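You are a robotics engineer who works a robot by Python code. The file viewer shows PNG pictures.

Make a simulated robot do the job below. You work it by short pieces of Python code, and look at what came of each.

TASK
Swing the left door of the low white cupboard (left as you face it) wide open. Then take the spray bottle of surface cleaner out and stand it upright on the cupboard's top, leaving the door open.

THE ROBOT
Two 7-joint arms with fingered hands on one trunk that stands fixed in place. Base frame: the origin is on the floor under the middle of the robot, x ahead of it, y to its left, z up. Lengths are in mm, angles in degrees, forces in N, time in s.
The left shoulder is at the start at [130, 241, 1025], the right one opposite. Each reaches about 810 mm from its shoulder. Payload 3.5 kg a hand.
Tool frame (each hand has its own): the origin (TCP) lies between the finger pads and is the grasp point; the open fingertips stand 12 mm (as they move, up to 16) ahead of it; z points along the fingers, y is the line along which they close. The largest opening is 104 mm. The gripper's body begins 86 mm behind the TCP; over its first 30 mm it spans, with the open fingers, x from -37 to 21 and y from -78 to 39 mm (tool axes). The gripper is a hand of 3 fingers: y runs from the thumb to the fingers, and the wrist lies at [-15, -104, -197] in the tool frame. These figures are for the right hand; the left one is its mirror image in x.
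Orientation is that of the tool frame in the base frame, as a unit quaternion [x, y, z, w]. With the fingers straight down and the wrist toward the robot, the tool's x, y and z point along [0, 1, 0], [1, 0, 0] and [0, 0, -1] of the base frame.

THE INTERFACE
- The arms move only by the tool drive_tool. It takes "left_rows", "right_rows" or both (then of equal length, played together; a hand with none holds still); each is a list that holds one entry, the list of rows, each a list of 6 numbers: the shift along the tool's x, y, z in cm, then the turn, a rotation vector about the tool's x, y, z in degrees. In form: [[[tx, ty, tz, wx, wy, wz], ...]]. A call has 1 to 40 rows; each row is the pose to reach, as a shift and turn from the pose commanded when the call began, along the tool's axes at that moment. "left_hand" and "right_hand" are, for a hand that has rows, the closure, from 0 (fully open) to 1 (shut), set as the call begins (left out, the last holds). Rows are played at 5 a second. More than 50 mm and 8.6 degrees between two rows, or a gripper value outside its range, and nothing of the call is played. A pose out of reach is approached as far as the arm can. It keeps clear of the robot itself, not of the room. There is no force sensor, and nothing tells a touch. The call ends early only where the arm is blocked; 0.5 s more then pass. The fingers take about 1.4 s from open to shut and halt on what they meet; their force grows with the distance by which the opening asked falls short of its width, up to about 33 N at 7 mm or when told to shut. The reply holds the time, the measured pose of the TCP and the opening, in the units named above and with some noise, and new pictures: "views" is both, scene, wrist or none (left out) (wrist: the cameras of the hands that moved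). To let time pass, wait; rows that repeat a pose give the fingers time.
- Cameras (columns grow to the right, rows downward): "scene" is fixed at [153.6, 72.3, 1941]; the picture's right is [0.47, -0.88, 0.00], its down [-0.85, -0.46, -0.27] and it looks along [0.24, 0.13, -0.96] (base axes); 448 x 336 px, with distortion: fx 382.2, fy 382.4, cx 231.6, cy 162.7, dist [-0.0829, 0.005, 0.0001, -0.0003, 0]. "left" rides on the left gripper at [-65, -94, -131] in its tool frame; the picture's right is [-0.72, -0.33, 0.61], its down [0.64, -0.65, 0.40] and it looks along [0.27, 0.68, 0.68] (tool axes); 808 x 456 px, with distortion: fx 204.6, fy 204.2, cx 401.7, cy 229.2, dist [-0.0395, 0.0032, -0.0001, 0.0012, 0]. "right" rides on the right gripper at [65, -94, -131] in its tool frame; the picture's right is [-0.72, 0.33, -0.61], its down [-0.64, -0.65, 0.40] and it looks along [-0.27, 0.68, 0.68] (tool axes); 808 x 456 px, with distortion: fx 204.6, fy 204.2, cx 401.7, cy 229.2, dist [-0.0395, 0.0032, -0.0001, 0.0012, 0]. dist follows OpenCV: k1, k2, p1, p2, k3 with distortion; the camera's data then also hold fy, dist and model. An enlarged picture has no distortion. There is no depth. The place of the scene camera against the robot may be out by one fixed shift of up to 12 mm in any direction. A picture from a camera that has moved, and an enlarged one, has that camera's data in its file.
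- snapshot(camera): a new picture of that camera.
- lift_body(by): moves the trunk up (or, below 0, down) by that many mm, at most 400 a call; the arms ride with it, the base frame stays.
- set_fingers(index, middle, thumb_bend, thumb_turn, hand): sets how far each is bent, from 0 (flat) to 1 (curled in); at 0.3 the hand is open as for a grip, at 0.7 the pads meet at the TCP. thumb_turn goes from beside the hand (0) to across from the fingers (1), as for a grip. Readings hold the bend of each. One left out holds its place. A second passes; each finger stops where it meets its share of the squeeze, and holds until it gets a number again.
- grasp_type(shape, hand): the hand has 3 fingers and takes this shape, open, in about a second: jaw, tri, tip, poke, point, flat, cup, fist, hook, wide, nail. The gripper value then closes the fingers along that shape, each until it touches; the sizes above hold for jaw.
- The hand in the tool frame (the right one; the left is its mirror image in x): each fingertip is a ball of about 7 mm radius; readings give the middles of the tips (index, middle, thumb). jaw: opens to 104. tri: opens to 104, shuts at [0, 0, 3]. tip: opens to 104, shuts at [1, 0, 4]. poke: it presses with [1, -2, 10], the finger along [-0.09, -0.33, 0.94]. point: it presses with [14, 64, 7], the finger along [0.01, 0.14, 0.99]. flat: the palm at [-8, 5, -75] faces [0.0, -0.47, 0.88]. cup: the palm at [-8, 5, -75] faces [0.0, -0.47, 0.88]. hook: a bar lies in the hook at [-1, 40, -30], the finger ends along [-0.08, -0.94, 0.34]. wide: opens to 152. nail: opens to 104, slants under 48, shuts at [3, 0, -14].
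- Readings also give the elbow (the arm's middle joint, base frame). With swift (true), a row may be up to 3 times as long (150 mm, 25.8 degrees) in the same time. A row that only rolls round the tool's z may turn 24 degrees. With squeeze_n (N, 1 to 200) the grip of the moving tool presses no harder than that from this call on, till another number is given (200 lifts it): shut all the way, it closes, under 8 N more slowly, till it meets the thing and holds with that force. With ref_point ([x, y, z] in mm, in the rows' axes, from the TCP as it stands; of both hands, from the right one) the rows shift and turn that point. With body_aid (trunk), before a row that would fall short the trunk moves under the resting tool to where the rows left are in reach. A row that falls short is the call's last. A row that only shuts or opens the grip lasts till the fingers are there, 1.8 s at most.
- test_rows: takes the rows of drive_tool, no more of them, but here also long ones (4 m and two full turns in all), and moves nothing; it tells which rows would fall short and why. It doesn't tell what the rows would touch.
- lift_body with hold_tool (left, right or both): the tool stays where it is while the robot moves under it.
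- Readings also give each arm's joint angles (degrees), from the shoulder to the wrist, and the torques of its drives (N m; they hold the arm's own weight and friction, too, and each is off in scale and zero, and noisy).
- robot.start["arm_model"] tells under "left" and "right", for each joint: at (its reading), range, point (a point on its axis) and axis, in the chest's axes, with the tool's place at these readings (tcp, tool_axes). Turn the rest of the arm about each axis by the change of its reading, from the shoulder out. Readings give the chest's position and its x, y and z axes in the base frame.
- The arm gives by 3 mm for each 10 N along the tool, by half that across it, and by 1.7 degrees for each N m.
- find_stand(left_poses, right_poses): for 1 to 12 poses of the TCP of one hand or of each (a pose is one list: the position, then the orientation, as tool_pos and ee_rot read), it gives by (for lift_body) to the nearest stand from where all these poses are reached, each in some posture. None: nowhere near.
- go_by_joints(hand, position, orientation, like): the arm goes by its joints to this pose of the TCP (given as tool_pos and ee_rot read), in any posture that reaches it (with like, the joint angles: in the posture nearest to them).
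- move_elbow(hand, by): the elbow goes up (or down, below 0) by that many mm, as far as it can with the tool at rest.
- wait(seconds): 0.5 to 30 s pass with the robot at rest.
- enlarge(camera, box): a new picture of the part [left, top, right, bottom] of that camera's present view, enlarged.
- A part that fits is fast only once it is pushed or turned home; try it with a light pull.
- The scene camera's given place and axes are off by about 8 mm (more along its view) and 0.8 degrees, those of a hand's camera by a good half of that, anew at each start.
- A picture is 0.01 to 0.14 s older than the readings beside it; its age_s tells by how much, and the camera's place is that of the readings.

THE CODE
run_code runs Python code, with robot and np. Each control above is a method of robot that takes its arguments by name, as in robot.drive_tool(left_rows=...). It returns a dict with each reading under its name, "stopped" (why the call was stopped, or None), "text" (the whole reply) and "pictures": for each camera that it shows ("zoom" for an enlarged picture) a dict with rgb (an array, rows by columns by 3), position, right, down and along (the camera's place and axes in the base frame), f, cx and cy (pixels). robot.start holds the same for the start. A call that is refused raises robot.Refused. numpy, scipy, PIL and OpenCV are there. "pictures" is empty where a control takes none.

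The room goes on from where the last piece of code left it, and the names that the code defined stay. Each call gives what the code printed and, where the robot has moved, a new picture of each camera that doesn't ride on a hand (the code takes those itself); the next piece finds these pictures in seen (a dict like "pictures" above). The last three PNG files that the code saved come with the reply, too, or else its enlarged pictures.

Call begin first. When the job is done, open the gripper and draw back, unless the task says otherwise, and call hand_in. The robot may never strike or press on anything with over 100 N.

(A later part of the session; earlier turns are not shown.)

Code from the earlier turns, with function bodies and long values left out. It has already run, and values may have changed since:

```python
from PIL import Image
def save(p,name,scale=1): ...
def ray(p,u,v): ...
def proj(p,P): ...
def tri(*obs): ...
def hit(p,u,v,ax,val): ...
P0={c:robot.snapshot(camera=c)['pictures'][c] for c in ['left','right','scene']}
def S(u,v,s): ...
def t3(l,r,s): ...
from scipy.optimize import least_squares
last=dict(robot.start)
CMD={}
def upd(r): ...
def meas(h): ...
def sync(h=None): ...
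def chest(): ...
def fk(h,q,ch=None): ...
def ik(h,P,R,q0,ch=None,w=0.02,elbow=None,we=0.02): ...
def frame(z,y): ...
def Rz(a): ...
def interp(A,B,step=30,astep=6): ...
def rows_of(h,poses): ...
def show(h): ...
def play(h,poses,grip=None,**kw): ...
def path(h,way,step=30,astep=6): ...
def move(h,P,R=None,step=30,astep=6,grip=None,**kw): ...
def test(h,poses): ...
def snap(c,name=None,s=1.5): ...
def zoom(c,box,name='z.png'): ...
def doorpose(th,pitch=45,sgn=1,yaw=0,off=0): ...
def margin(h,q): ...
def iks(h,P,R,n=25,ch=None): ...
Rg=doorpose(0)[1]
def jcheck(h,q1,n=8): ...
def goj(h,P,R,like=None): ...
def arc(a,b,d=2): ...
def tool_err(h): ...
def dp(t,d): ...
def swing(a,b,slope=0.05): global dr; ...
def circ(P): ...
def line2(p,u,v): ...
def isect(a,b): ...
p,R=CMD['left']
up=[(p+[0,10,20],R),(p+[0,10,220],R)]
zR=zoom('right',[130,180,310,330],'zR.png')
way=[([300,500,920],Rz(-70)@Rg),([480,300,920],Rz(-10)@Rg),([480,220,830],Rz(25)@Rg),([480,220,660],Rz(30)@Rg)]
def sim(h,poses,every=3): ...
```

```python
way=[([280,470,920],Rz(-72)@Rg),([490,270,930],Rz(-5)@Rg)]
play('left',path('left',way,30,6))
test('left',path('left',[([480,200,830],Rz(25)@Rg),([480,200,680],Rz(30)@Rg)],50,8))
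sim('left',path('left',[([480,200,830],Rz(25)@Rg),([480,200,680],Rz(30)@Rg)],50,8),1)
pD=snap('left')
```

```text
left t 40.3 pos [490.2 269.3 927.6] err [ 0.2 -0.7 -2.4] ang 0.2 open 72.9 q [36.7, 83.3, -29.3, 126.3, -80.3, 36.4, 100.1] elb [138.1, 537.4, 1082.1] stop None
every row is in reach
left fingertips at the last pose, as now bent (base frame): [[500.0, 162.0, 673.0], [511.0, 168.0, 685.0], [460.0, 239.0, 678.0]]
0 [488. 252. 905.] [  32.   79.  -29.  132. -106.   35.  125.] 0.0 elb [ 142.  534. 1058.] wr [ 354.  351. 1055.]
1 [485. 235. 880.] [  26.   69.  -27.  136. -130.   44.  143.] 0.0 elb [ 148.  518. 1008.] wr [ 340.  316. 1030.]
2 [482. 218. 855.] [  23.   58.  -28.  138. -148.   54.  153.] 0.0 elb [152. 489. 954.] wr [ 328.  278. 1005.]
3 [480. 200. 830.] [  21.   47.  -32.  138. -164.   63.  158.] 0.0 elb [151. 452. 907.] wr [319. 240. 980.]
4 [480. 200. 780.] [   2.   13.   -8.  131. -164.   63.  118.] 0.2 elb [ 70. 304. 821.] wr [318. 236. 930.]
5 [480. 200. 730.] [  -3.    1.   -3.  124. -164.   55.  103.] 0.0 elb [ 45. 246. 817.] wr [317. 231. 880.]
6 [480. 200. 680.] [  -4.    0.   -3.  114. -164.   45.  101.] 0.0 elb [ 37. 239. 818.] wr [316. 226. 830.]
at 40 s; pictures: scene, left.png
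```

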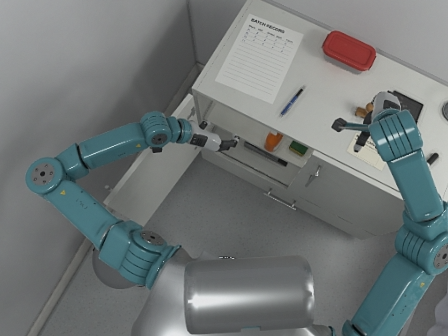

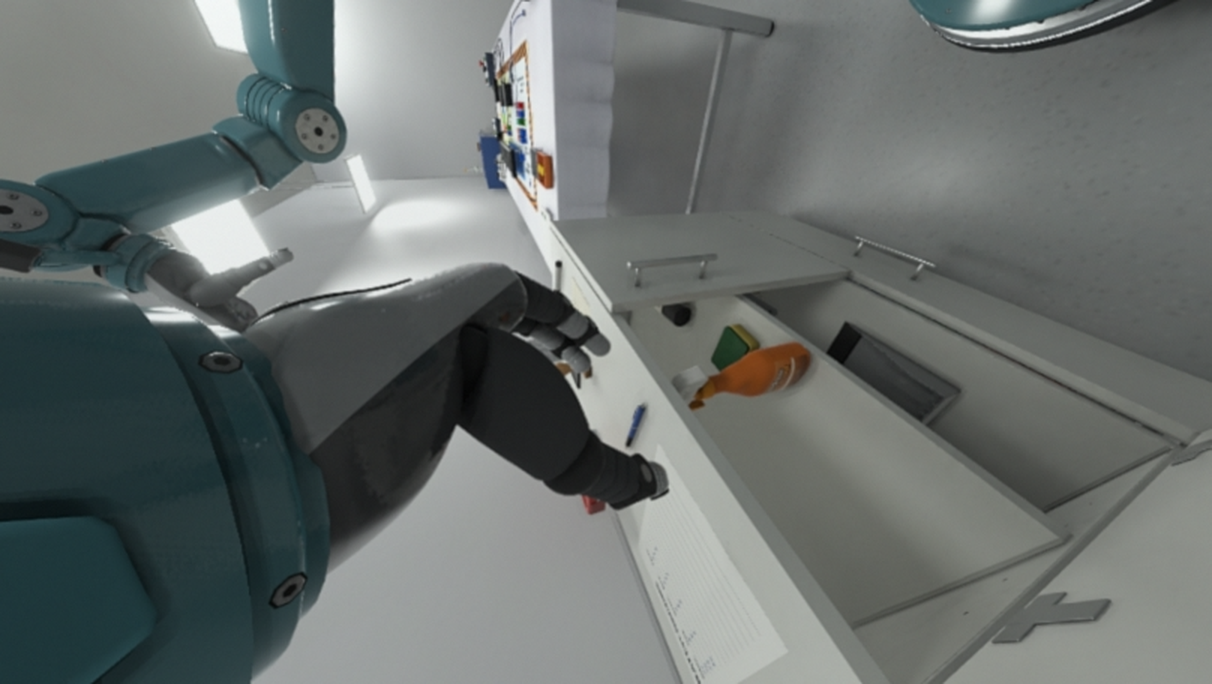

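```python
pV1=pD
zV1=zoom('left',[420,190,580,290],'zV1.png')
qv,e=ik('left',np.array([500,190,780.]),Rz(10)@Rg,[65,50,-85,120,15,-30,-10]);print(qv,e);jcheck('left',qv)
```

```text
[ 59.79  63.7  -82.15 124.35  12.38 -31.57  -2.79] 0.004432660154271786
tcp [490. 269. 928.] elb [ 137.  538. 1082.] wr [ 370.  384. 1079.]
tcp [492. 229. 935.] elb [ 144.  535. 1070.] wr [ 373.  374. 1056.]
tcp [499. 201. 943.] elb [ 152.  532. 1058.] wr [ 374.  362. 1035.]
tcp [510. 185. 945.] elb [ 161.  528. 1048.] wr [ 374.  349. 1015.]
tcp [523. 179. 935.] elb [ 171.  523. 1038.] wr [373. 334. 995.]
tcp [533. 179. 912.] elb [ 181.  517. 1030.] wr [370. 318. 977.]
tcp [534. 181. 875.] elb [ 192.  511. 1023.] wr [367. 302. 961.]
tcp [524. 185. 829.] elb [ 203.  505. 1017.] wr [362. 286. 945.]
tcp [500. 190. 780.] elb [ 214.  498. 1012.] wr [355. 270. 930.]
at 40 s; pictures: zV1.png
```

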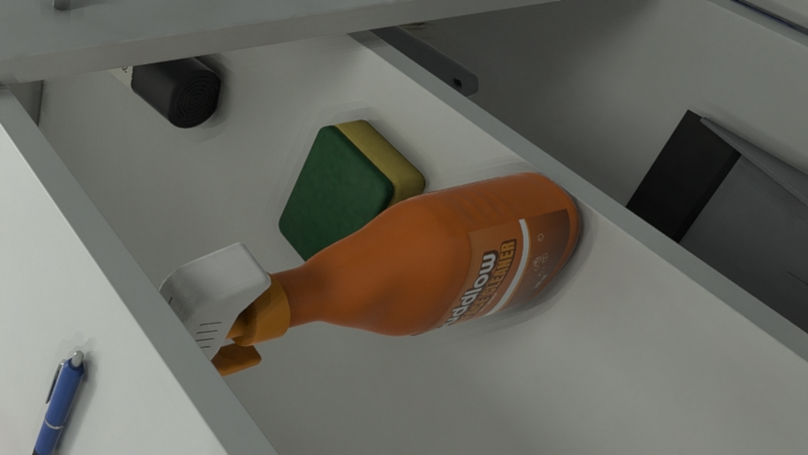

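```python
goj('left',[500,190,780.],Rz(10)@Rg,qv)
move('left',[490,230,640.],Rz(25)@Rg)
upd(robot.wait(seconds=0.5))
pV2=snap('left')
print(proj(pV2,[[700,130,480],[700,130,740]]))
```

```text
left t 42.8 pos [499.9 190.7 779.6] err [-0.1  0.7 -0.4] ang 0.1 open 72.9 q [62.0, 63.9, -85.0, 124.5, 10.5, -31.3, -0.4] elb [216.7, 498.1, 1014.6] stop None
left t 44.1 pos [489.9 232.3 640.2] err [-0.1  2.3  0.2] ang 0.3 open 72.9 q [33.0, 52.4, -70.5, 104.0, -23.7, -30.7, 22.5] elb [176.4, 462.1, 928.6] stop None
[[440.33 228.92]
 [311.4  252.46]]
at 45 s; pictures: scene, left.png
```

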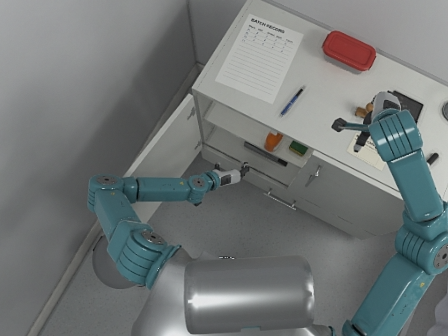

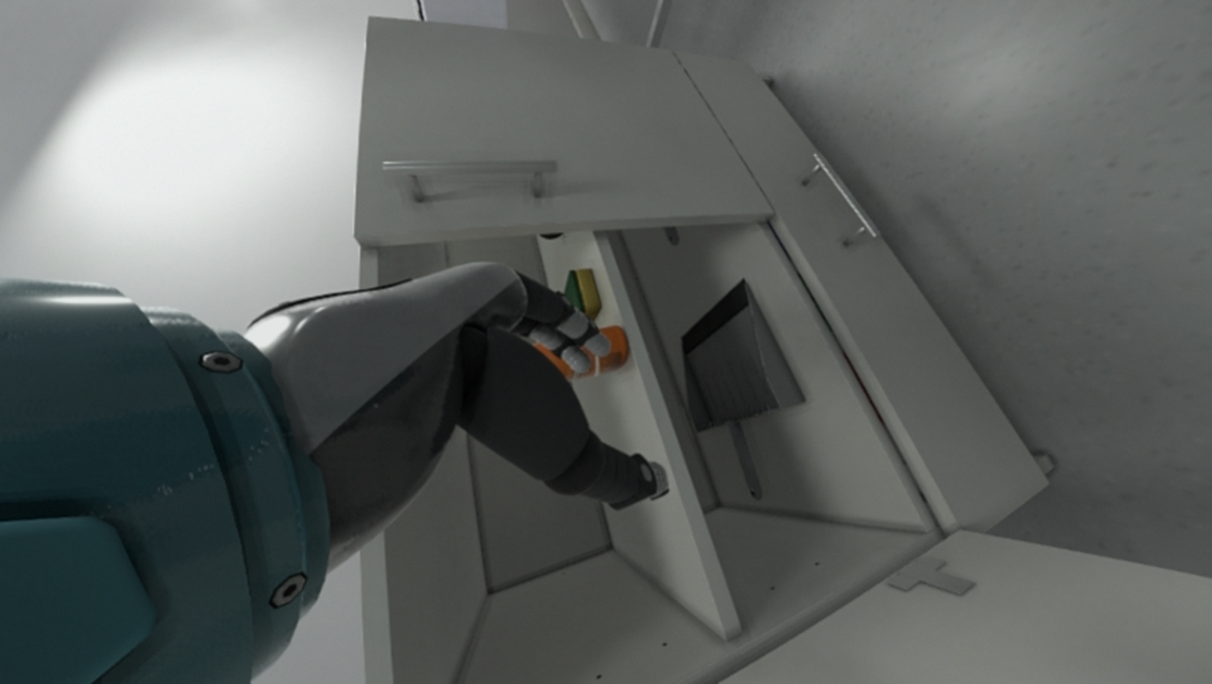

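```python
def Rl(pitch,yaw,sgn=1): return Rz(yaw)@frame([np.cos(np.radians(pitch)),0,-np.sin(np.radians(pitch))],[0,-sgn,0])
ps=path('left',[([490,200,790.],Rl(5,15))],30,6)
sim('left',ps,2);test('left',ps)
```

```text
0 [490. 226. 661.] [ 30.  53. -69. 108. -31. -33.  23.] 0.0 elb [168. 464. 926.] wr [317. 265. 797.]
2 [490. 217. 704.] [ 27.  54. -66. 113. -45. -37.  24.] 0.0 elb [155. 468. 926.] wr [296. 257. 808.]
4 [490. 209. 747.] [ 24.  55. -66. 117. -59. -40.  24.] 0.0 elb [147. 471. 927.] wr [282. 252. 816.]
6 [490. 200. 790.] [ 23.  55. -66. 119. -71. -42.  25.] 0.0 elb [144. 474. 929.] wr [274. 250. 822.]
every row is in reach
left fingertips at the last pose, as now bent (base frame): [[505.0, 159.0, 784.0], [506.0, 160.0, 801.0], [482.0, 243.0, 790.0]]
at 45 s; pictures: scene
```

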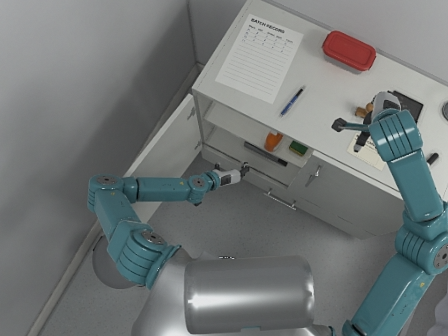

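```python
play('left',ps);upd(robot.wait(seconds=0.5))
pV3=snap('left')
print(proj(pV3,[[700,130,480],[700,130,740]]))
uv=proj(pV3,[[700,130,630]])[0]
zV3=zoom('left',[int(uv[0]-110),int(uv[1]-62),int(uv[0]+110),int(uv[1]+62)],'zV3.png')
```

```text
left t 46.6 pos [490.3 200.8 791.3] err [0.3 0.8 1.3] ang 0.3 open 72.9 q [21.6, 55.2, -63.3, 119.0, -71.7, -41.4, 24.7] elb [138.3, 470.1, 927.6] stop None
[[588.8  137.52]
 [457.81 233.11]]
at 47 s; pictures: scene, left.png, zV3.png
```

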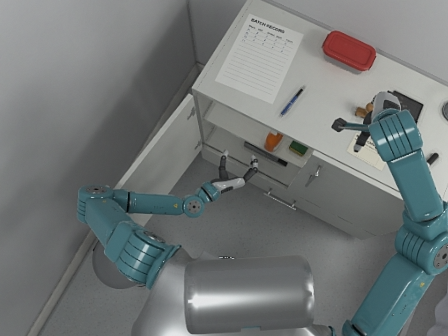

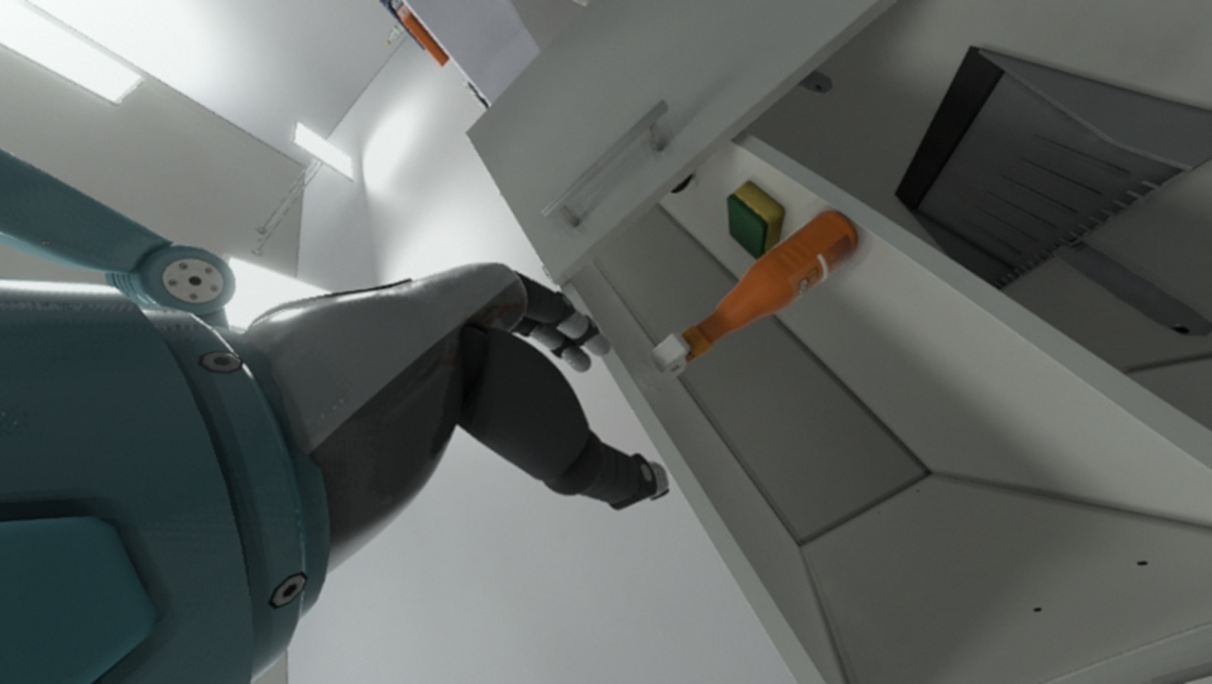

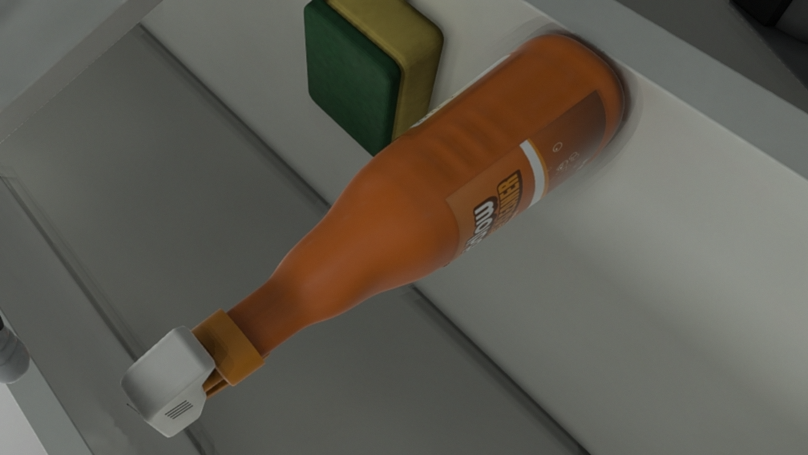

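```python
for n,a,b in [('stripe',(523,221),(524,143)),('lab up',(468,233),(446,197)),('lab low',(567,209),(597,90)),('head R',(241,243),(185,327)),('head L',(271,283),(215,365)),('collar',(268,312),(229,349)),('sponge near top',(392,190),(402,70))]:
    print(n,tri((zV1,*a),(zV3,*b)))
print('shelf corner',tri((pV1,*S(1066,541,1.5)),(pV2,*S(725,640,1.5)),(zR,178,79)))
print('shelf back corner',tri((pV3,*S(930,473,1.5)),(pV2,*S(611,548,1.5))))
print('ceil back corner',tri((pV3,*S(800,545,1.5)),(pV2,*S(488,594,1.5))))
for z in (490,500,510,520):
    print(z,'shelf edge',hit(zV3,640,70,2,z),hit(zV3,800,175,2,z),hit(zV1,600,190,2,z),hit(zR,400,217,2,z))
print('ceiling edge',hit(pV3,*S(700,480,1.5),0,622),hit(pV3,*S(677,480,1.5),0,622),hit(pV2,*S(386,600,1.5),0,622),hit(pV2,*S(360,600,1.5),0,622))
move('left',[490,90,790.],Rl(5,25));upd(robot.wait(seconds=0.5))
pV4=snap('left')
uv=proj(pV4,[[700,130,630]])[0]
zV4=zoom('left',[int(uv[0]-110),int(uv[1]-62),int(uv[0]+110),int(uv[1]+62)],'zV4.png')
```

```text
stripe (array([626.82, 155.91, 596.17]), [0.9, 0.9])
lab up (array([628.14, 154.49, 627.9 ]), [1.2, 1.2])
lab low (array([626.31, 155.67, 567.33]), [1.1, 1.1])
head R (array([628.63, 131.25, 737.37]), [2.9, 2.9])
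head L (array([632.23, 153.33, 736.59]), [1.5, 1.5])
collar (array([660.15, 144.11, 725.92]), [1.3, 1.3])
sponge near top (array([677.  ,  71.27, 579.95]), [2.1, 2.1])
shelf corner (array([637.58, 430.35, 547.49]), [8.0, 6.1, 7.8])
shelf back corner (array([946.86, 408.4 , 575.68]), [0.3, 0.3])
ceil back corner (array([931.35, 406.7 , 784.62]), [0.6, 0.6])
490 shelf edge [728.62 126.16 490.  ] [729.98 206.13 490.  ] [655.43 123.15 490.  ] [657.18 225.02 490.  ]
500 shelf edge [712.49 131.51 500.  ] [713.79 208.22 500.  ] [649.31 128.3  500.  ] [654.97 222.43 500.  ]
510 shelf edge [696.35 136.85 510.  ] [697.6 210.3 510. ] [643.18 133.45 510.  ] [652.77 219.84 510.  ]
520 shelf edge [680.21 142.19 520.  ] [681.4  212.39 520.  ] [637.06 138.59 520.  ] [650.56 217.24 520.  ]
ceiling edge [622.   258.29 796.5 ] [622.   248.96 813.99] [622.   313.37 804.21] [622.   308.29 821.13]
left t 48.4 pos [488.2  88.6 790.4] err [-1.8 -1.4  0.4] ang 0.3 open 72.9 q [23.1, 28.2, -67.5, 113.0, -63.9, -57.0, -0.3] elb [158.5, 360.0, 847.6] stop None
at 49 s; pictures: scene, left.png, zV4.png
```

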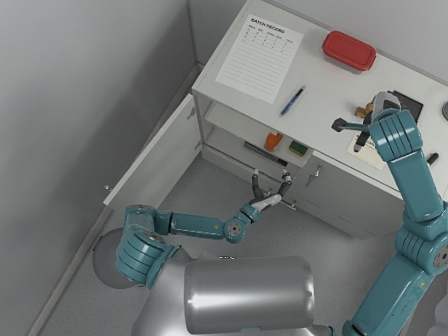

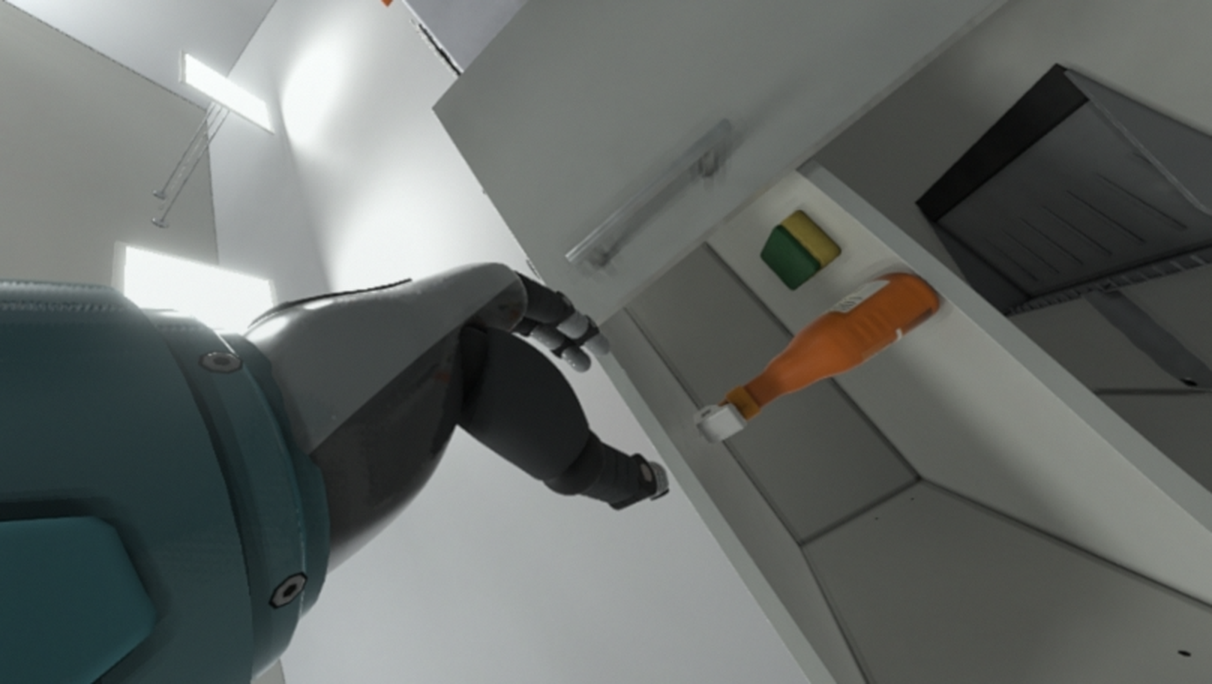

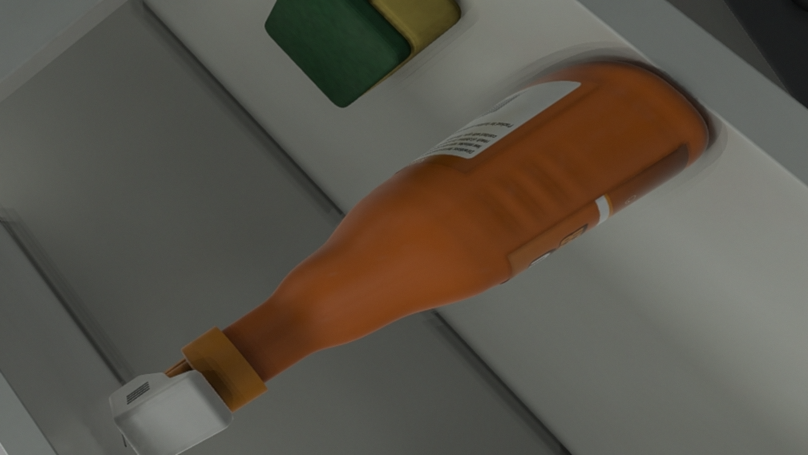

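```python
for n,a,b,c in [('stripe',(523,221),(524,143),(598,199)),('lab up',(468,233),(446,197),(508,254)),('lab low',(567,209),(597,90),(686,143)),('head R',(241,243),(185,327),(196,369)),('head L',(271,283),(215,365),(233,415)),('collar',(268,312),(229,349),(225,369))]:
    print(n,tri((zV1,*a),(zV3,*b),(zV4,*c)),tri((zV3,*b),(zV4,*c)))
# silhouette tangents of the body (plan view)
sil=[(zV1,[(440,191),(500,176)],[(470,321),(530,299)]),(zV3,[(400,139),(490,70)],[(470,250),(570,184)]),(zV4,[(440,143),(510,95)],[(520,271),(640,198)])]
L=[]
for p,a,b in sil:
    for s,pts in((1,a),(-1,b)):
        for uv in pts:
            o,d=line2(p,*uv);n=np.array([-d[1],d[0]])*(-s);L.append((o,n))
def f(x):
    c=x[:2];a,b,ph=x[2:];u=np.array([np.cos(ph),np.sin(ph)]);v=np.array([-u[1],u[0]])
    return [ (c-o)@n+np.hypot(a*(n@u),b*(n@v)) for o,n in L]+[(a-40)*0.05]
s=least_squares(f,[665,140,40,25,0]);print(s.x,np.degrees(s.x[4]),np.round(s.fun,1))
print('base',hit(zV4,680,88,0,630),hit(zV3,605,55,0,630),hit(zV1,580,205,0,630))
print('head top',hit(zV4,138,450,0,650),hit(zV3,140,410,0,650),hit(zV4,125,440,0,680))
for z in (545,550,555): print(z,hit(zV4,740,140,2,z),hit(zV3,640,70,2,z),hit(zV1,600,190,2,z))
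print('ceil edge',hit(zV4,30,413,0,620),hit(zV3,50,405,0,620),hit(zV1,200,352,0,620),hit(zV1,170,380,0,620))
```

```text
stripe (array([626.74, 155.94, 596.46]), [0.7, 1.0, 0.4]) (array([628.73, 156.09, 595.42]), [0.5, 0.5])
lab up (array([627.28, 155.12, 628.42]), [1.4, 1.0, 0.4]) (array([627.96, 155.65, 627.76]), [0.2, 0.2])
lab low (array([626.45, 155.57, 567.21]), [1.1, 1.2, 0.1]) (array([628.93, 155.84, 565.6 ]), [0.2, 0.2])
head R (array([628.87, 131.25, 736.77]), [3.3, 2.6, 1.0]) (array([634.03, 131.84, 735.93]), [0.1, 0.1])
head L (array([632.81, 153.  , 736.06]), [1.7, 1.5, 0.6]) (array([636.32, 153.39, 735.69]), [0.2, 0.2])
collar (array([663.21, 141.56, 725.31]), [2.7, 1.1, 2.2]) (array([668.8 , 139.88, 726.14]), [0.1, 0.1])
[661.62 139.56  43.36  27.03  -0.07] -4.110050821842152 [-0.4 -1.3 -0.7  2.   1.6  1.1 -0.6 -1.8 -0.5 -0.7  0.8  0.5  0.2]
base [630.   140.8  553.86] [630.   146.18 553.26] [630.   151.03 552.77]
head top [650.   146.86 775.51] [650.   145.2  775.44] [680.   142.92 781.42]
545 [646.13 166.07 545.  ] [639.87 155.55 545.  ] [621.76 151.46 545.  ]
550 [637.7 164.8 550. ] [631.8  158.23 550.  ] [618.7  154.03 550.  ]
555 [629.26 163.54 555.  ] [623.73 160.9  555.  ] [615.64 156.61 555.  ]
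ceil edge [620.   110.68 799.  ] [620.   129.15 803.8 ] [620.   186.27 797.51] [620.   195.   815.86]
at 49 s; pictures: none, as the robot has not moved
```

```python
for n,uv in [('pen a',(376,314)),('pen b',(459,273)),('card a',(542,386)),('card b',(517,420)),('stamp a',(545,352)),('stamp b',(555,340)),('stamp c',(572,370)),('box a',(512,250)),('box b',(560,290)),('pad',(582,378))]:
    print(n,hit(P0['right'],*S(*uv,1.5),2,812))
print('stamp knob',t3((839,80),(578,343),None))
B=np.array([664,139.5,627.]);Rb=Rl(18,-5)
pre=B-Rz(-5)@[130,0,0]
way=[([500,140,700.],Rl(18,5)),(pre,Rb),(B,Rb),(pre+[0,0,5],Rb),(pre+[0,0,300],Rb),([720,45,927.],Rb),([720,45,886.],Rb)]
ps=path('left',way,50,8);sim('left',ps,1);test('left',ps)
```

```text
pen a [672.82 141.73 812.  ]
pen b [817.82 117.73 812.  ]
card a [ 745.89 -107.83  812.  ]
card b [ 670.93 -102.41  812.  ]
stamp a [805.6  -79.26 812.  ]
stamp b [842.42 -82.2  812.  ]
stamp c [ 813.32 -140.91  812.  ]
box a [947.72  91.4  812.  ]
box b [955.59 -31.43 812.  ]
pad [ 813.84 -166.19  812.  ]
stamp knob (array([ 809.27, -104.65,  881.53]), [2.2, 2.2])
0 [493. 107. 760.] [ 24.  35. -67. 112. -60. -48.   6.] 0.0 elb [160. 393. 862.] wr [278. 145. 808.]
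1 [497. 123. 730.] [ 25.  41. -67. 109. -61. -37.  15.] 0.0 elb [161. 419. 880.] wr [292. 187. 792.]
2 [500. 140. 700.] [ 25.  45. -65. 104. -67. -24.  28.] 0.0 elb [160. 434. 892.] wr [309. 228. 775.]
3 [517. 145. 664.] [ 35.  44. -76.  91. -93. -23.  59.] 0.0 elb [192. 429. 900.] wr [334. 250. 739.]
4 [534. 151. 627.] [  46.   40.  -92.   76. -111.  -30.   86.] 0.0 elb [233. 411. 907.] wr [361. 271. 702.]
5 [578. 147. 627.] [  52.   34.  -95.   66. -115.  -31.   95.] 0.0 elb [261. 388. 910.] wr [405. 267. 702.]
6 [621. 143. 627.] [  57.   27. -100.   53. -119.  -33.  107.] 0.0 elb [289. 355. 914.] wr [448. 263. 702.]
7 [664. 140. 627.] [  60.   17. -107.   32. -124.  -39.  124.] 0.0 elb [310. 300. 912.] wr [491. 259. 702.]
8 [621. 143. 629.] [  57.   28. -100.   54. -119.  -33.  107.] 0.0 elb [288. 357. 914.] wr [448. 263. 704.]
9 [578. 147. 630.] [  52.   35.  -95.   67. -115.  -30.   95.] 0.0 elb [261. 390. 912.] wr [405. 267. 706.]
10 [534. 151. 632.] [  46.   40.  -91.   77. -110.  -30.   85.] 0.0 elb [232. 415. 910.] wr [361. 271. 707.]
11 [534. 151. 681.] [  45.   47.  -85.   91. -101.  -23.   73.] 0.0 elb [221. 442. 928.] wr [361. 271. 756.]
12 [534. 151. 730.] [ 48.  52. -84. 102. -83. -19.  57.] 0.0 elb [219. 463. 952.] wr [361. 271. 806.]
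13 [534. 151. 780.] [ 57.  57. -90. 111. -64. -21.  43.] 0.0 elb [228. 479. 985.] wr [361. 271. 855.]
14 [534. 151. 829.] [ 68.  61. -96. 120. -48. -22.  33.] 0.0 elb [ 234.  492. 1020.] wr [361. 271. 904.]
15 [534. 151. 878.] [  80.   64. -101.  126.  -34.  -23.   25.] 0.0 elb [ 237.  501. 1053.] wr [361. 271. 953.]
16 [534. 151. 927.] [  93.   67. -106.  131.  -19.  -24.   17.] 0.0 elb [ 237.  507. 1086.] wr [ 361.  271. 1002.]
17 [572. 130. 927.] [  95.   59. -106.  124.  -16.  -23.   18.] 0.0 elb [ 272.  485. 1086.] wr [ 399.  250. 1002.]
18 [609. 108. 927.] [  96.   51. -105.  115.  -14.  -22.   19.] 0.0 elb [ 302.  460. 1086.] wr [ 436.  228. 1002.]
19 [646.  87. 927.] [  96.   44. -104.  106.  -13.  -19.   20.] 0.0 elb [ 328.  432. 1086.] wr [ 473.  207. 1002.]
20 [683.  66. 927.] [  96.   37. -103.   95.  -12.  -16.   21.] 0.0 elb [ 350.  401. 1084.] wr [ 510.  186. 1002.]
21 [720.  45. 927.] [  96.   30. -103.   83.  -11.  -11.   22.] 0.0 elb [ 368.  365. 1081.] wr [ 547.  165. 1002.]
22 [720.  45. 886.] [ 87.  29. -96.  79. -17.  -9.  20.] 0.0 elb [ 363.  360. 1041.] wr [547. 165. 961.]
every row is in reach
left fingertips at the last pose, as now bent (base frame): [[718.0, 2.0, 879.0], [723.0, 1.0, 895.0], [727.0, 88.0, 885.0]]
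at 49 s; pictures: scene
```

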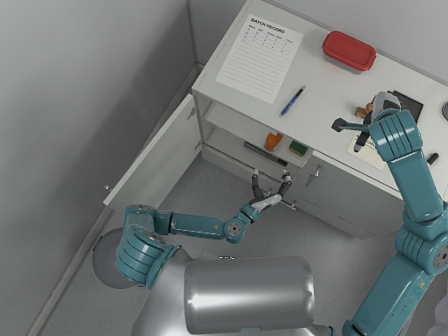

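```python
r=upd(robot.move_elbow(hand='left',by=70));show('left')
ps=path('left',[([525,130,700.],Rl(18,3)),(pre,Rb)],25,5);sim('left',ps,2)
play('left',ps,grip=0.0);upd(robot.wait(seconds=0.5));show('left')
pV5=snap('left')
```

```text
left t 50.2 pos [488.4  89.1 790.2] err [-1.6 -0.9  0.2] ang 0.2 open 72.9 q [57.1, 29.7, -107.1, 112.9, -50.9, -84.1, 18.0] elb [282.9, 366.4, 917.6] stop None
0 [496.  97. 775.] [  58.   33. -108.  112.  -50.  -78.   22.] 0.0 elb [283. 380. 925.] wr [277. 123. 815.]
2 [508. 110. 745.] [  61.   38. -111.  109.  -52.  -65.   31.] 0.0 elb [280. 405. 943.] wr [298. 165. 800.]
4 [519. 123. 715.] [  64.   41. -113.  103.  -58.  -52.   43.] 0.0 elb [279. 421. 957.] wr [323. 205. 784.]
6 [527. 135. 682.] [  64.   41. -115.   94.  -70.  -44.   58.] 0.0 elb [279. 421. 957.] wr [343. 236. 757.]
8 [532. 146. 645.] [  63.   38. -119.   82.  -83.  -44.   73.] 0.0 elb [283. 407. 947.] wr [355. 259. 721.]
9 [534. 151. 627.] [  63.   36. -121.   76.  -89.  -45.   81.] 0.0 elb [286. 396. 941.] wr [361. 271. 702.]
left t 52.7 pos [532.7 150.1 625.9] err [-1.79 -0.73 -1.1 ] ang 0.3 open 97.4 q [61.3, 36.3, -119.1, 75.5, -91.5, -44.3, 81.8] elb [281.7, 399.2, 937.6] stop None
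left t 53.3 pos [533.  150.3 626.1] err [-1.49 -0.53 -0.9 ] ang 0.1 open 97.4 q [61.3, 36.4, -119.0, 75.7, -91.3, -44.2, 81.6] elb [281.3, 399.7, 939.4] stop None
at 53 s; pictures: scene, left.png
```

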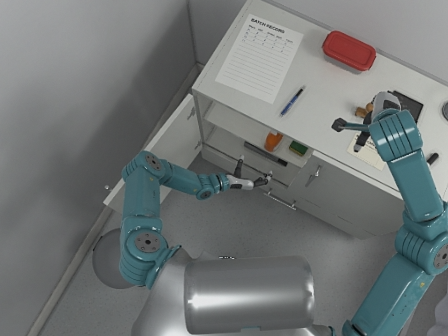

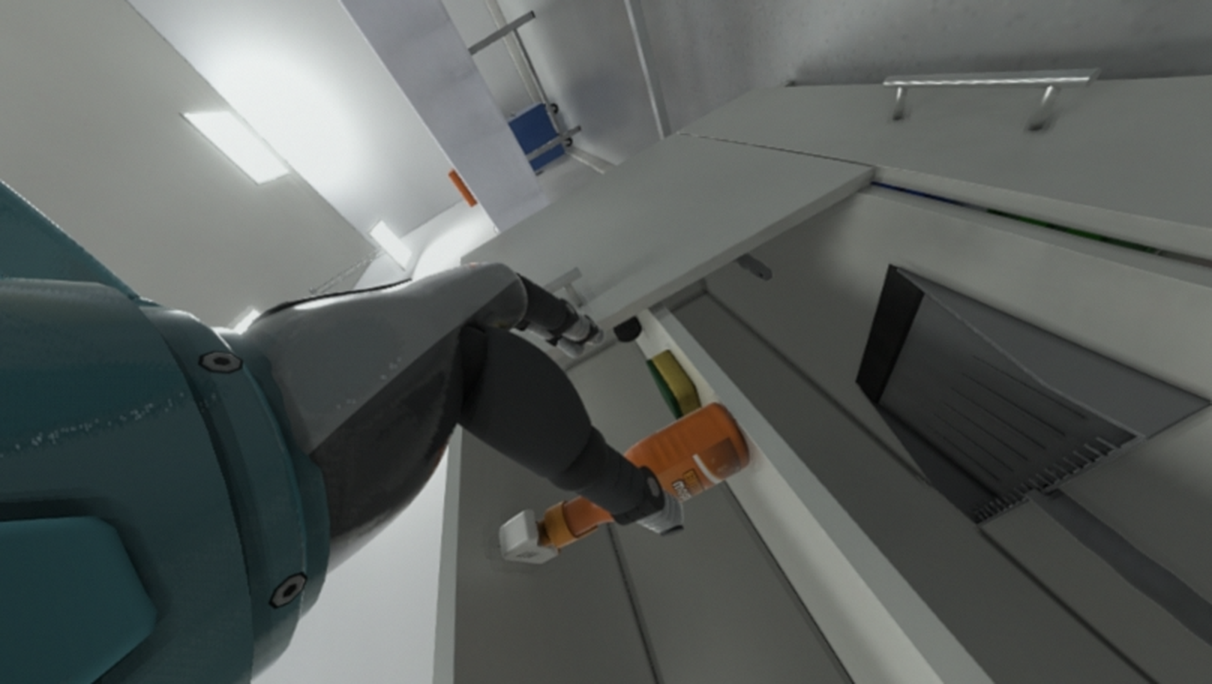

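```python
from PIL import ImageDraw
def ell(c,a,b,ph,z):
    t=np.linspace(0,2*np.pi,40);P=(Rz(ph)@np.c_[a*np.cos(t),b*np.sin(t),0*t].T).T;return P+[c[0],c[1],z]
def overlay(p,curves,name,pts=()):
    im=Image.fromarray(p['rgb']).resize((p['rgb'].shape[1]*3//2,p['rgb'].shape[0]*3//2),Image.LANCZOS);d=ImageDraw.Draw(im)
    for c in curves: d.line([tuple((x+.5)*1.5-.5) for x in proj(p,c)],fill=(0,255,255))
    for q in pts:
        x=(proj(p,q)[0]+.5)*1.5-.5;d.ellipse([x[0]-3,x[1]-3,x[0]+3,x[1]+3],outline=(255,0,255))
    im.save(name)
def tipsw(h='left'):
    p,R=meas(h);return [p+R@np.array(t) for t in last[h+'_fingertips']]
zV5=zoom('left',[300,200,560,400],'zV5.png')
overlay(zV5,[ell((662,140),43,27,-4,z) for z in(556,596,628)]+[ell((666,140),16,16,0,725)],'zV5.png',tipsw()+[[627,156,596],[627,155.5,567]])
```

```text
at 55 s; pictures: zV5.png
```

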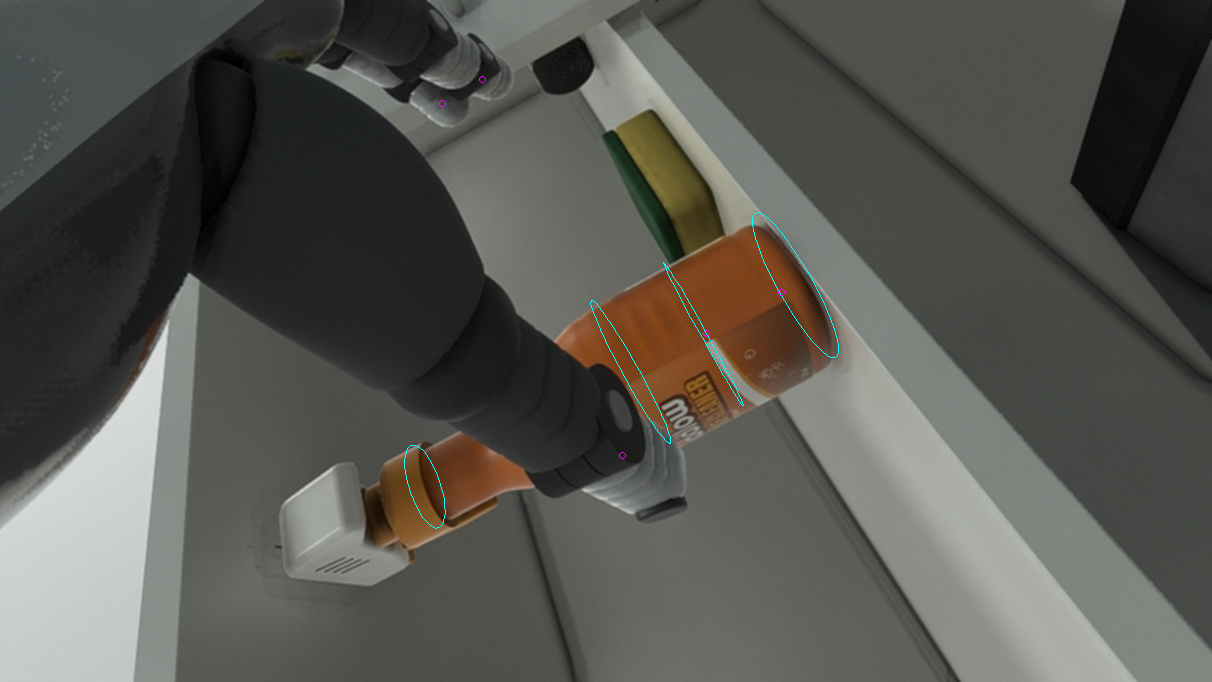

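```python
B=np.array([663,142,617.]);pre=B-Rz(-5)@[130,0,0]
play('left',path('left',[(pre,Rb),(B-Rz(-5)@[50,0,0],Rb)],20,5))
pV6=snap('left','l1.png')
move('left',B,Rb,step=10);upd(robot.wait(seconds=0.5));show('left')
zV7=zoom('left',[300,180,560,380],'zV7.png')
overlay(zV7,[ell((662,141),43,27,-4,z) for z in(556,596,628)]+[ell((666,140),16,16,0,725)],'zV7.png',tipsw()+[[627,156,596],[627,155.5,567]])
zR=zoom('right',[190,220,310,310],'zR.png')
```

```text
left t 59.1 pos [613.8 147.2 618.3] err [0.61 0.84 1.3 ] ang 0.2 open 97.4 q [63.7, 24.1, -121.4, 51.2, -99.6, -43.1, 103.5] elb [308.4, 343.9, 929.4] stop None
left t 61.4 pos [663.  142.6 617.1] err [0.  0.6 0.1] ang 0.2 open 97.4 q [61.4, 10.7, -127.8, 21.8, -107.2, -46.7, 127.2] elb [309.6, 273.0, 904.0] stop None
left t 62.0 pos [662.7 142.4 616.6] err [-0.3  0.4 -0.4] ang 0.1 open 97.4 q [61.4, 10.7, -127.7, 22.0, -107.1, -46.5, 126.9] elb [309.6, 273.0, 904.0] stop None
at 63 s; pictures: scene, l1.png, zV7.png, zR.png
```

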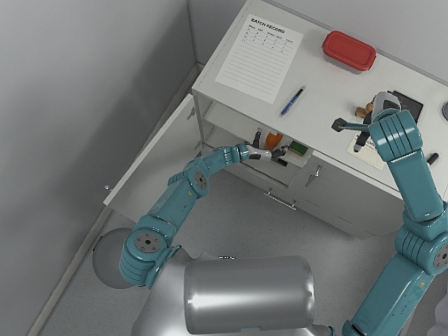

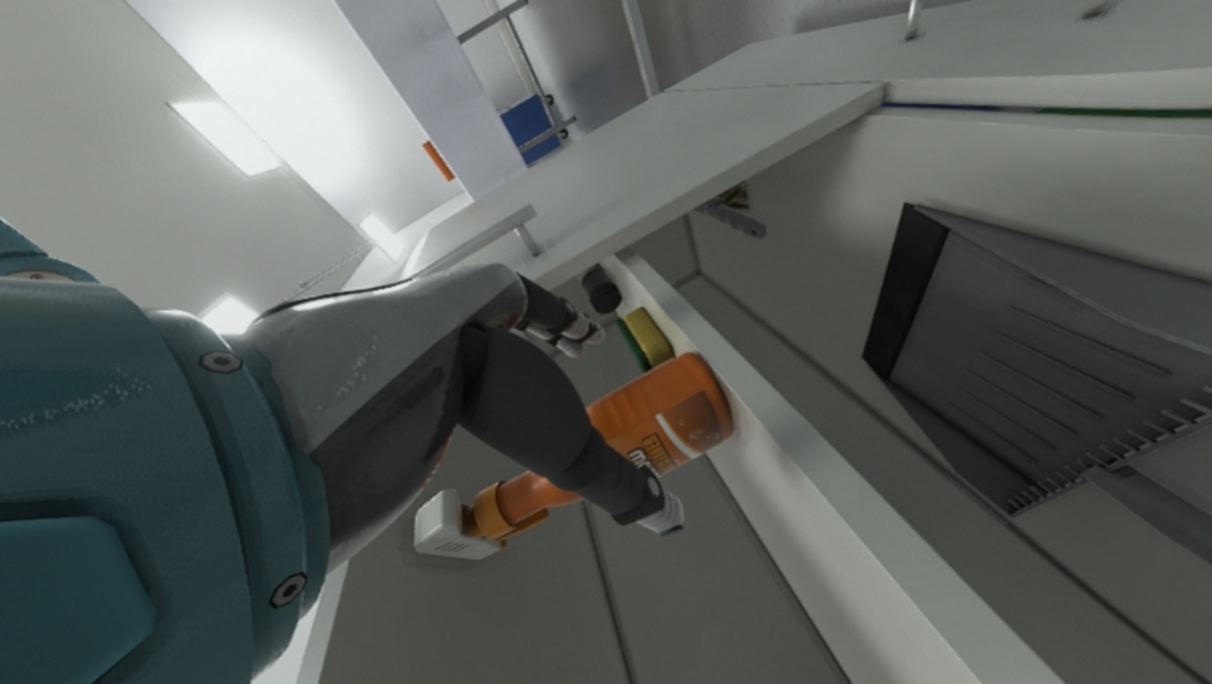

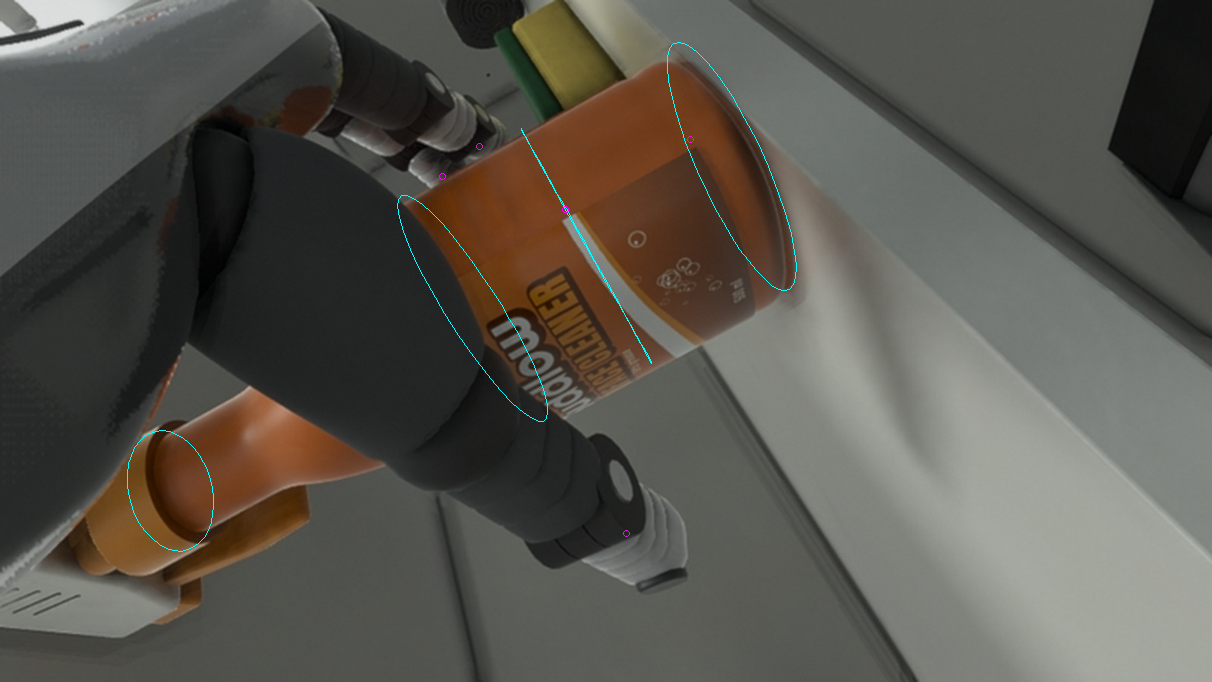

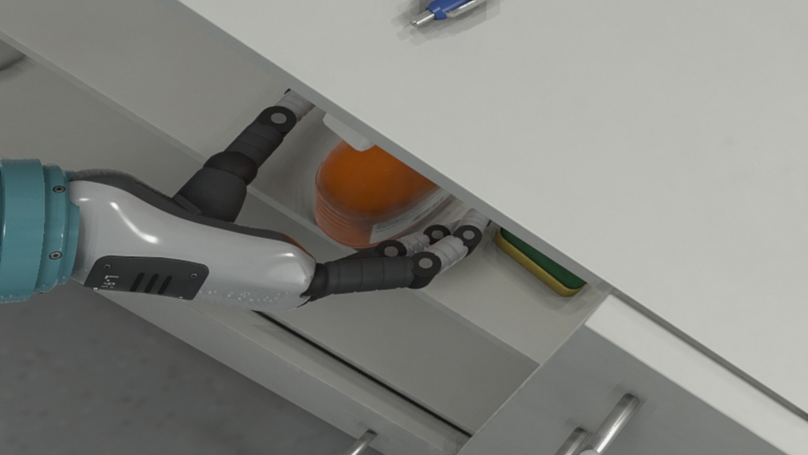

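```python
B=np.array([667,142,617.]);move('left',B,Rb,step=4)
play('left',[CMD['left']],grip=0.42)
play('left',[CMD['left']],grip=1.0,squeeze_n=25)
upd(robot.wait(seconds=0.8));show('left');print(last['left_fingertips'],last['left_bend'])
zV8=zoom('left',[300,180,560,380],'zV8.png')
overlay(zV8,[ell((662,141),43,27,-4,z) for z in(556,596,628)]+[ell((666,140),16,16,0,725)],'zV8.png',tipsw()+[[627,156,596],[627,155.5,567]])
zR=zoom('right',[190,220,310,310],'zR.png')
```

```text
left t 66.4 pos [667.1 142.7 617.2] err [0.1 0.7 0.2] ang 0.2 open 97.4 q [59.9, 8.3, -127.0, 15.9, -110.5, -47.3, 131.4] elb [306.3, 262.1, 900.4] stop None
left t 67.9 pos [667.  142.8 617.3] err [0.  0.8 0.3] ang 0.2 open 60.1 q [59.9, 8.3, -127.0, 15.9, -110.5, -47.2, 131.3] elb [307.8, 263.9, 902.2] stop None
left t 69.4 pos [667.1 142.9 617.3] err [0.1 0.9 0.3] ang 0.2 open 43.6 q [59.9, 8.3, -127.0, 15.9, -110.5, -47.2, 131.3] elb [307.8, 263.9, 902.2] stop None
left t 70.2 pos [667.1 142.8 617.3] err [0.1 0.8 0.3] ang 0.1 open 43.1 q [59.9, 8.3, -127.0, 16.0, -110.5, -47.2, 131.3] elb [307.8, 263.9, 902.2] stop None
[[-5.9, 32.1, 4.0], [10.7, 32.0, 4.6], [0.2, -26.4, 3.1]] [0.51, 0.51, 0.55, 1.0]
at 70 s; pictures: scene, zV8.png, zR.png
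```

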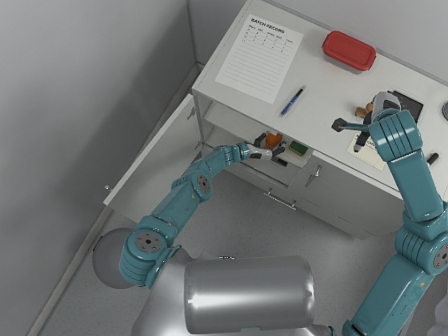

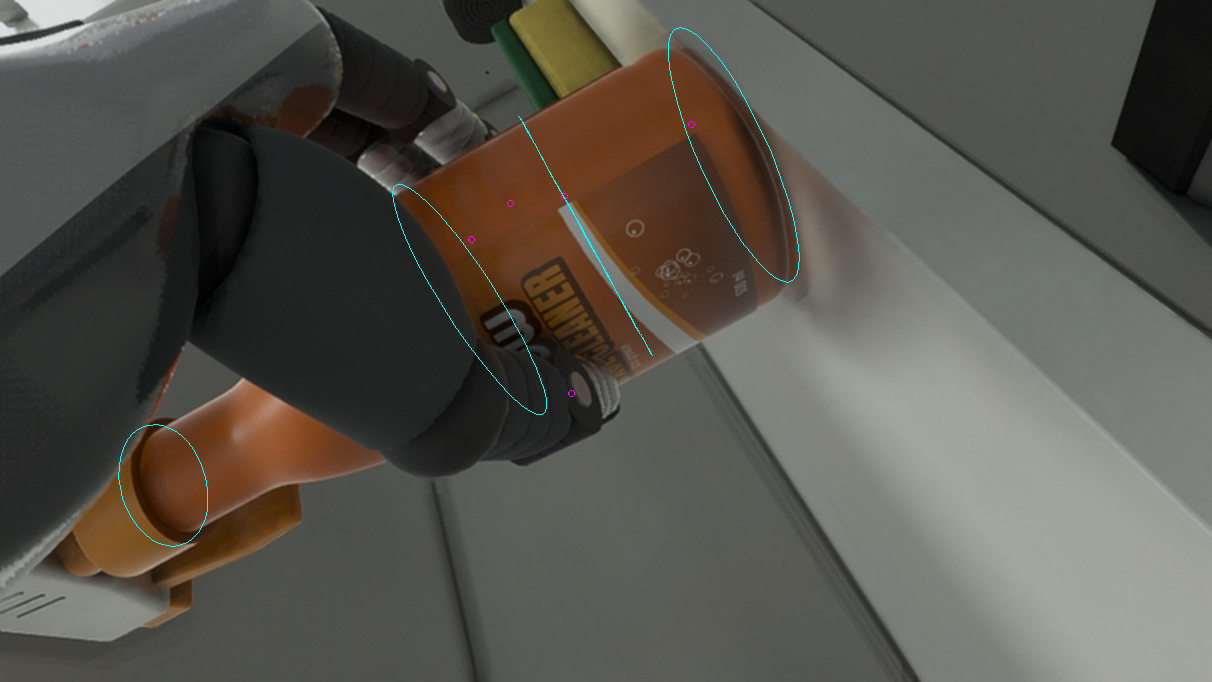

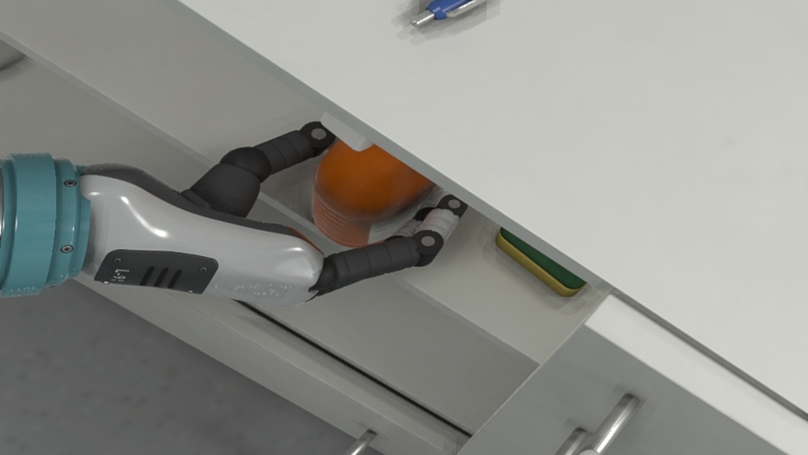

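```python
zG=zoom('left',[300,180,560,380],'zG.png');graspP,graspR=meas('left')
move('left',B+[-2,0,7],Rb,step=3,squeeze_n=32,grip=1.0);upd(robot.wait(seconds=0.5));show('left');print(last['left_fingertips'])
zG2=zoom('left',[300,180,560,380],'zG2.png')
```

```text
left t 71.4 pos [663.3 141.1 624.2] err [-1.7 -0.9  0.2] ang 0.2 open 40.9 q [63.7, 14.4, -123.8, 30.6, -107.6, -43.6, 121.8] elb [318.3, 292.7, 918.9] stop None
left t 71.9 pos [663.5 141.4 624.4] err [-1.5 -0.6  0.4] ang 0.1 open 40.9 q [63.7, 14.4, -123.9, 30.5, -107.6, -43.7, 121.9] elb [316.4, 292.2, 919.8] stop None
[[-5.9, 32.1, 4.0], [10.7, 32.0, 4.6], [-0.8, -26.6, 2.7]]
at 72 s; pictures: scene, zG.png, zG2.png
```

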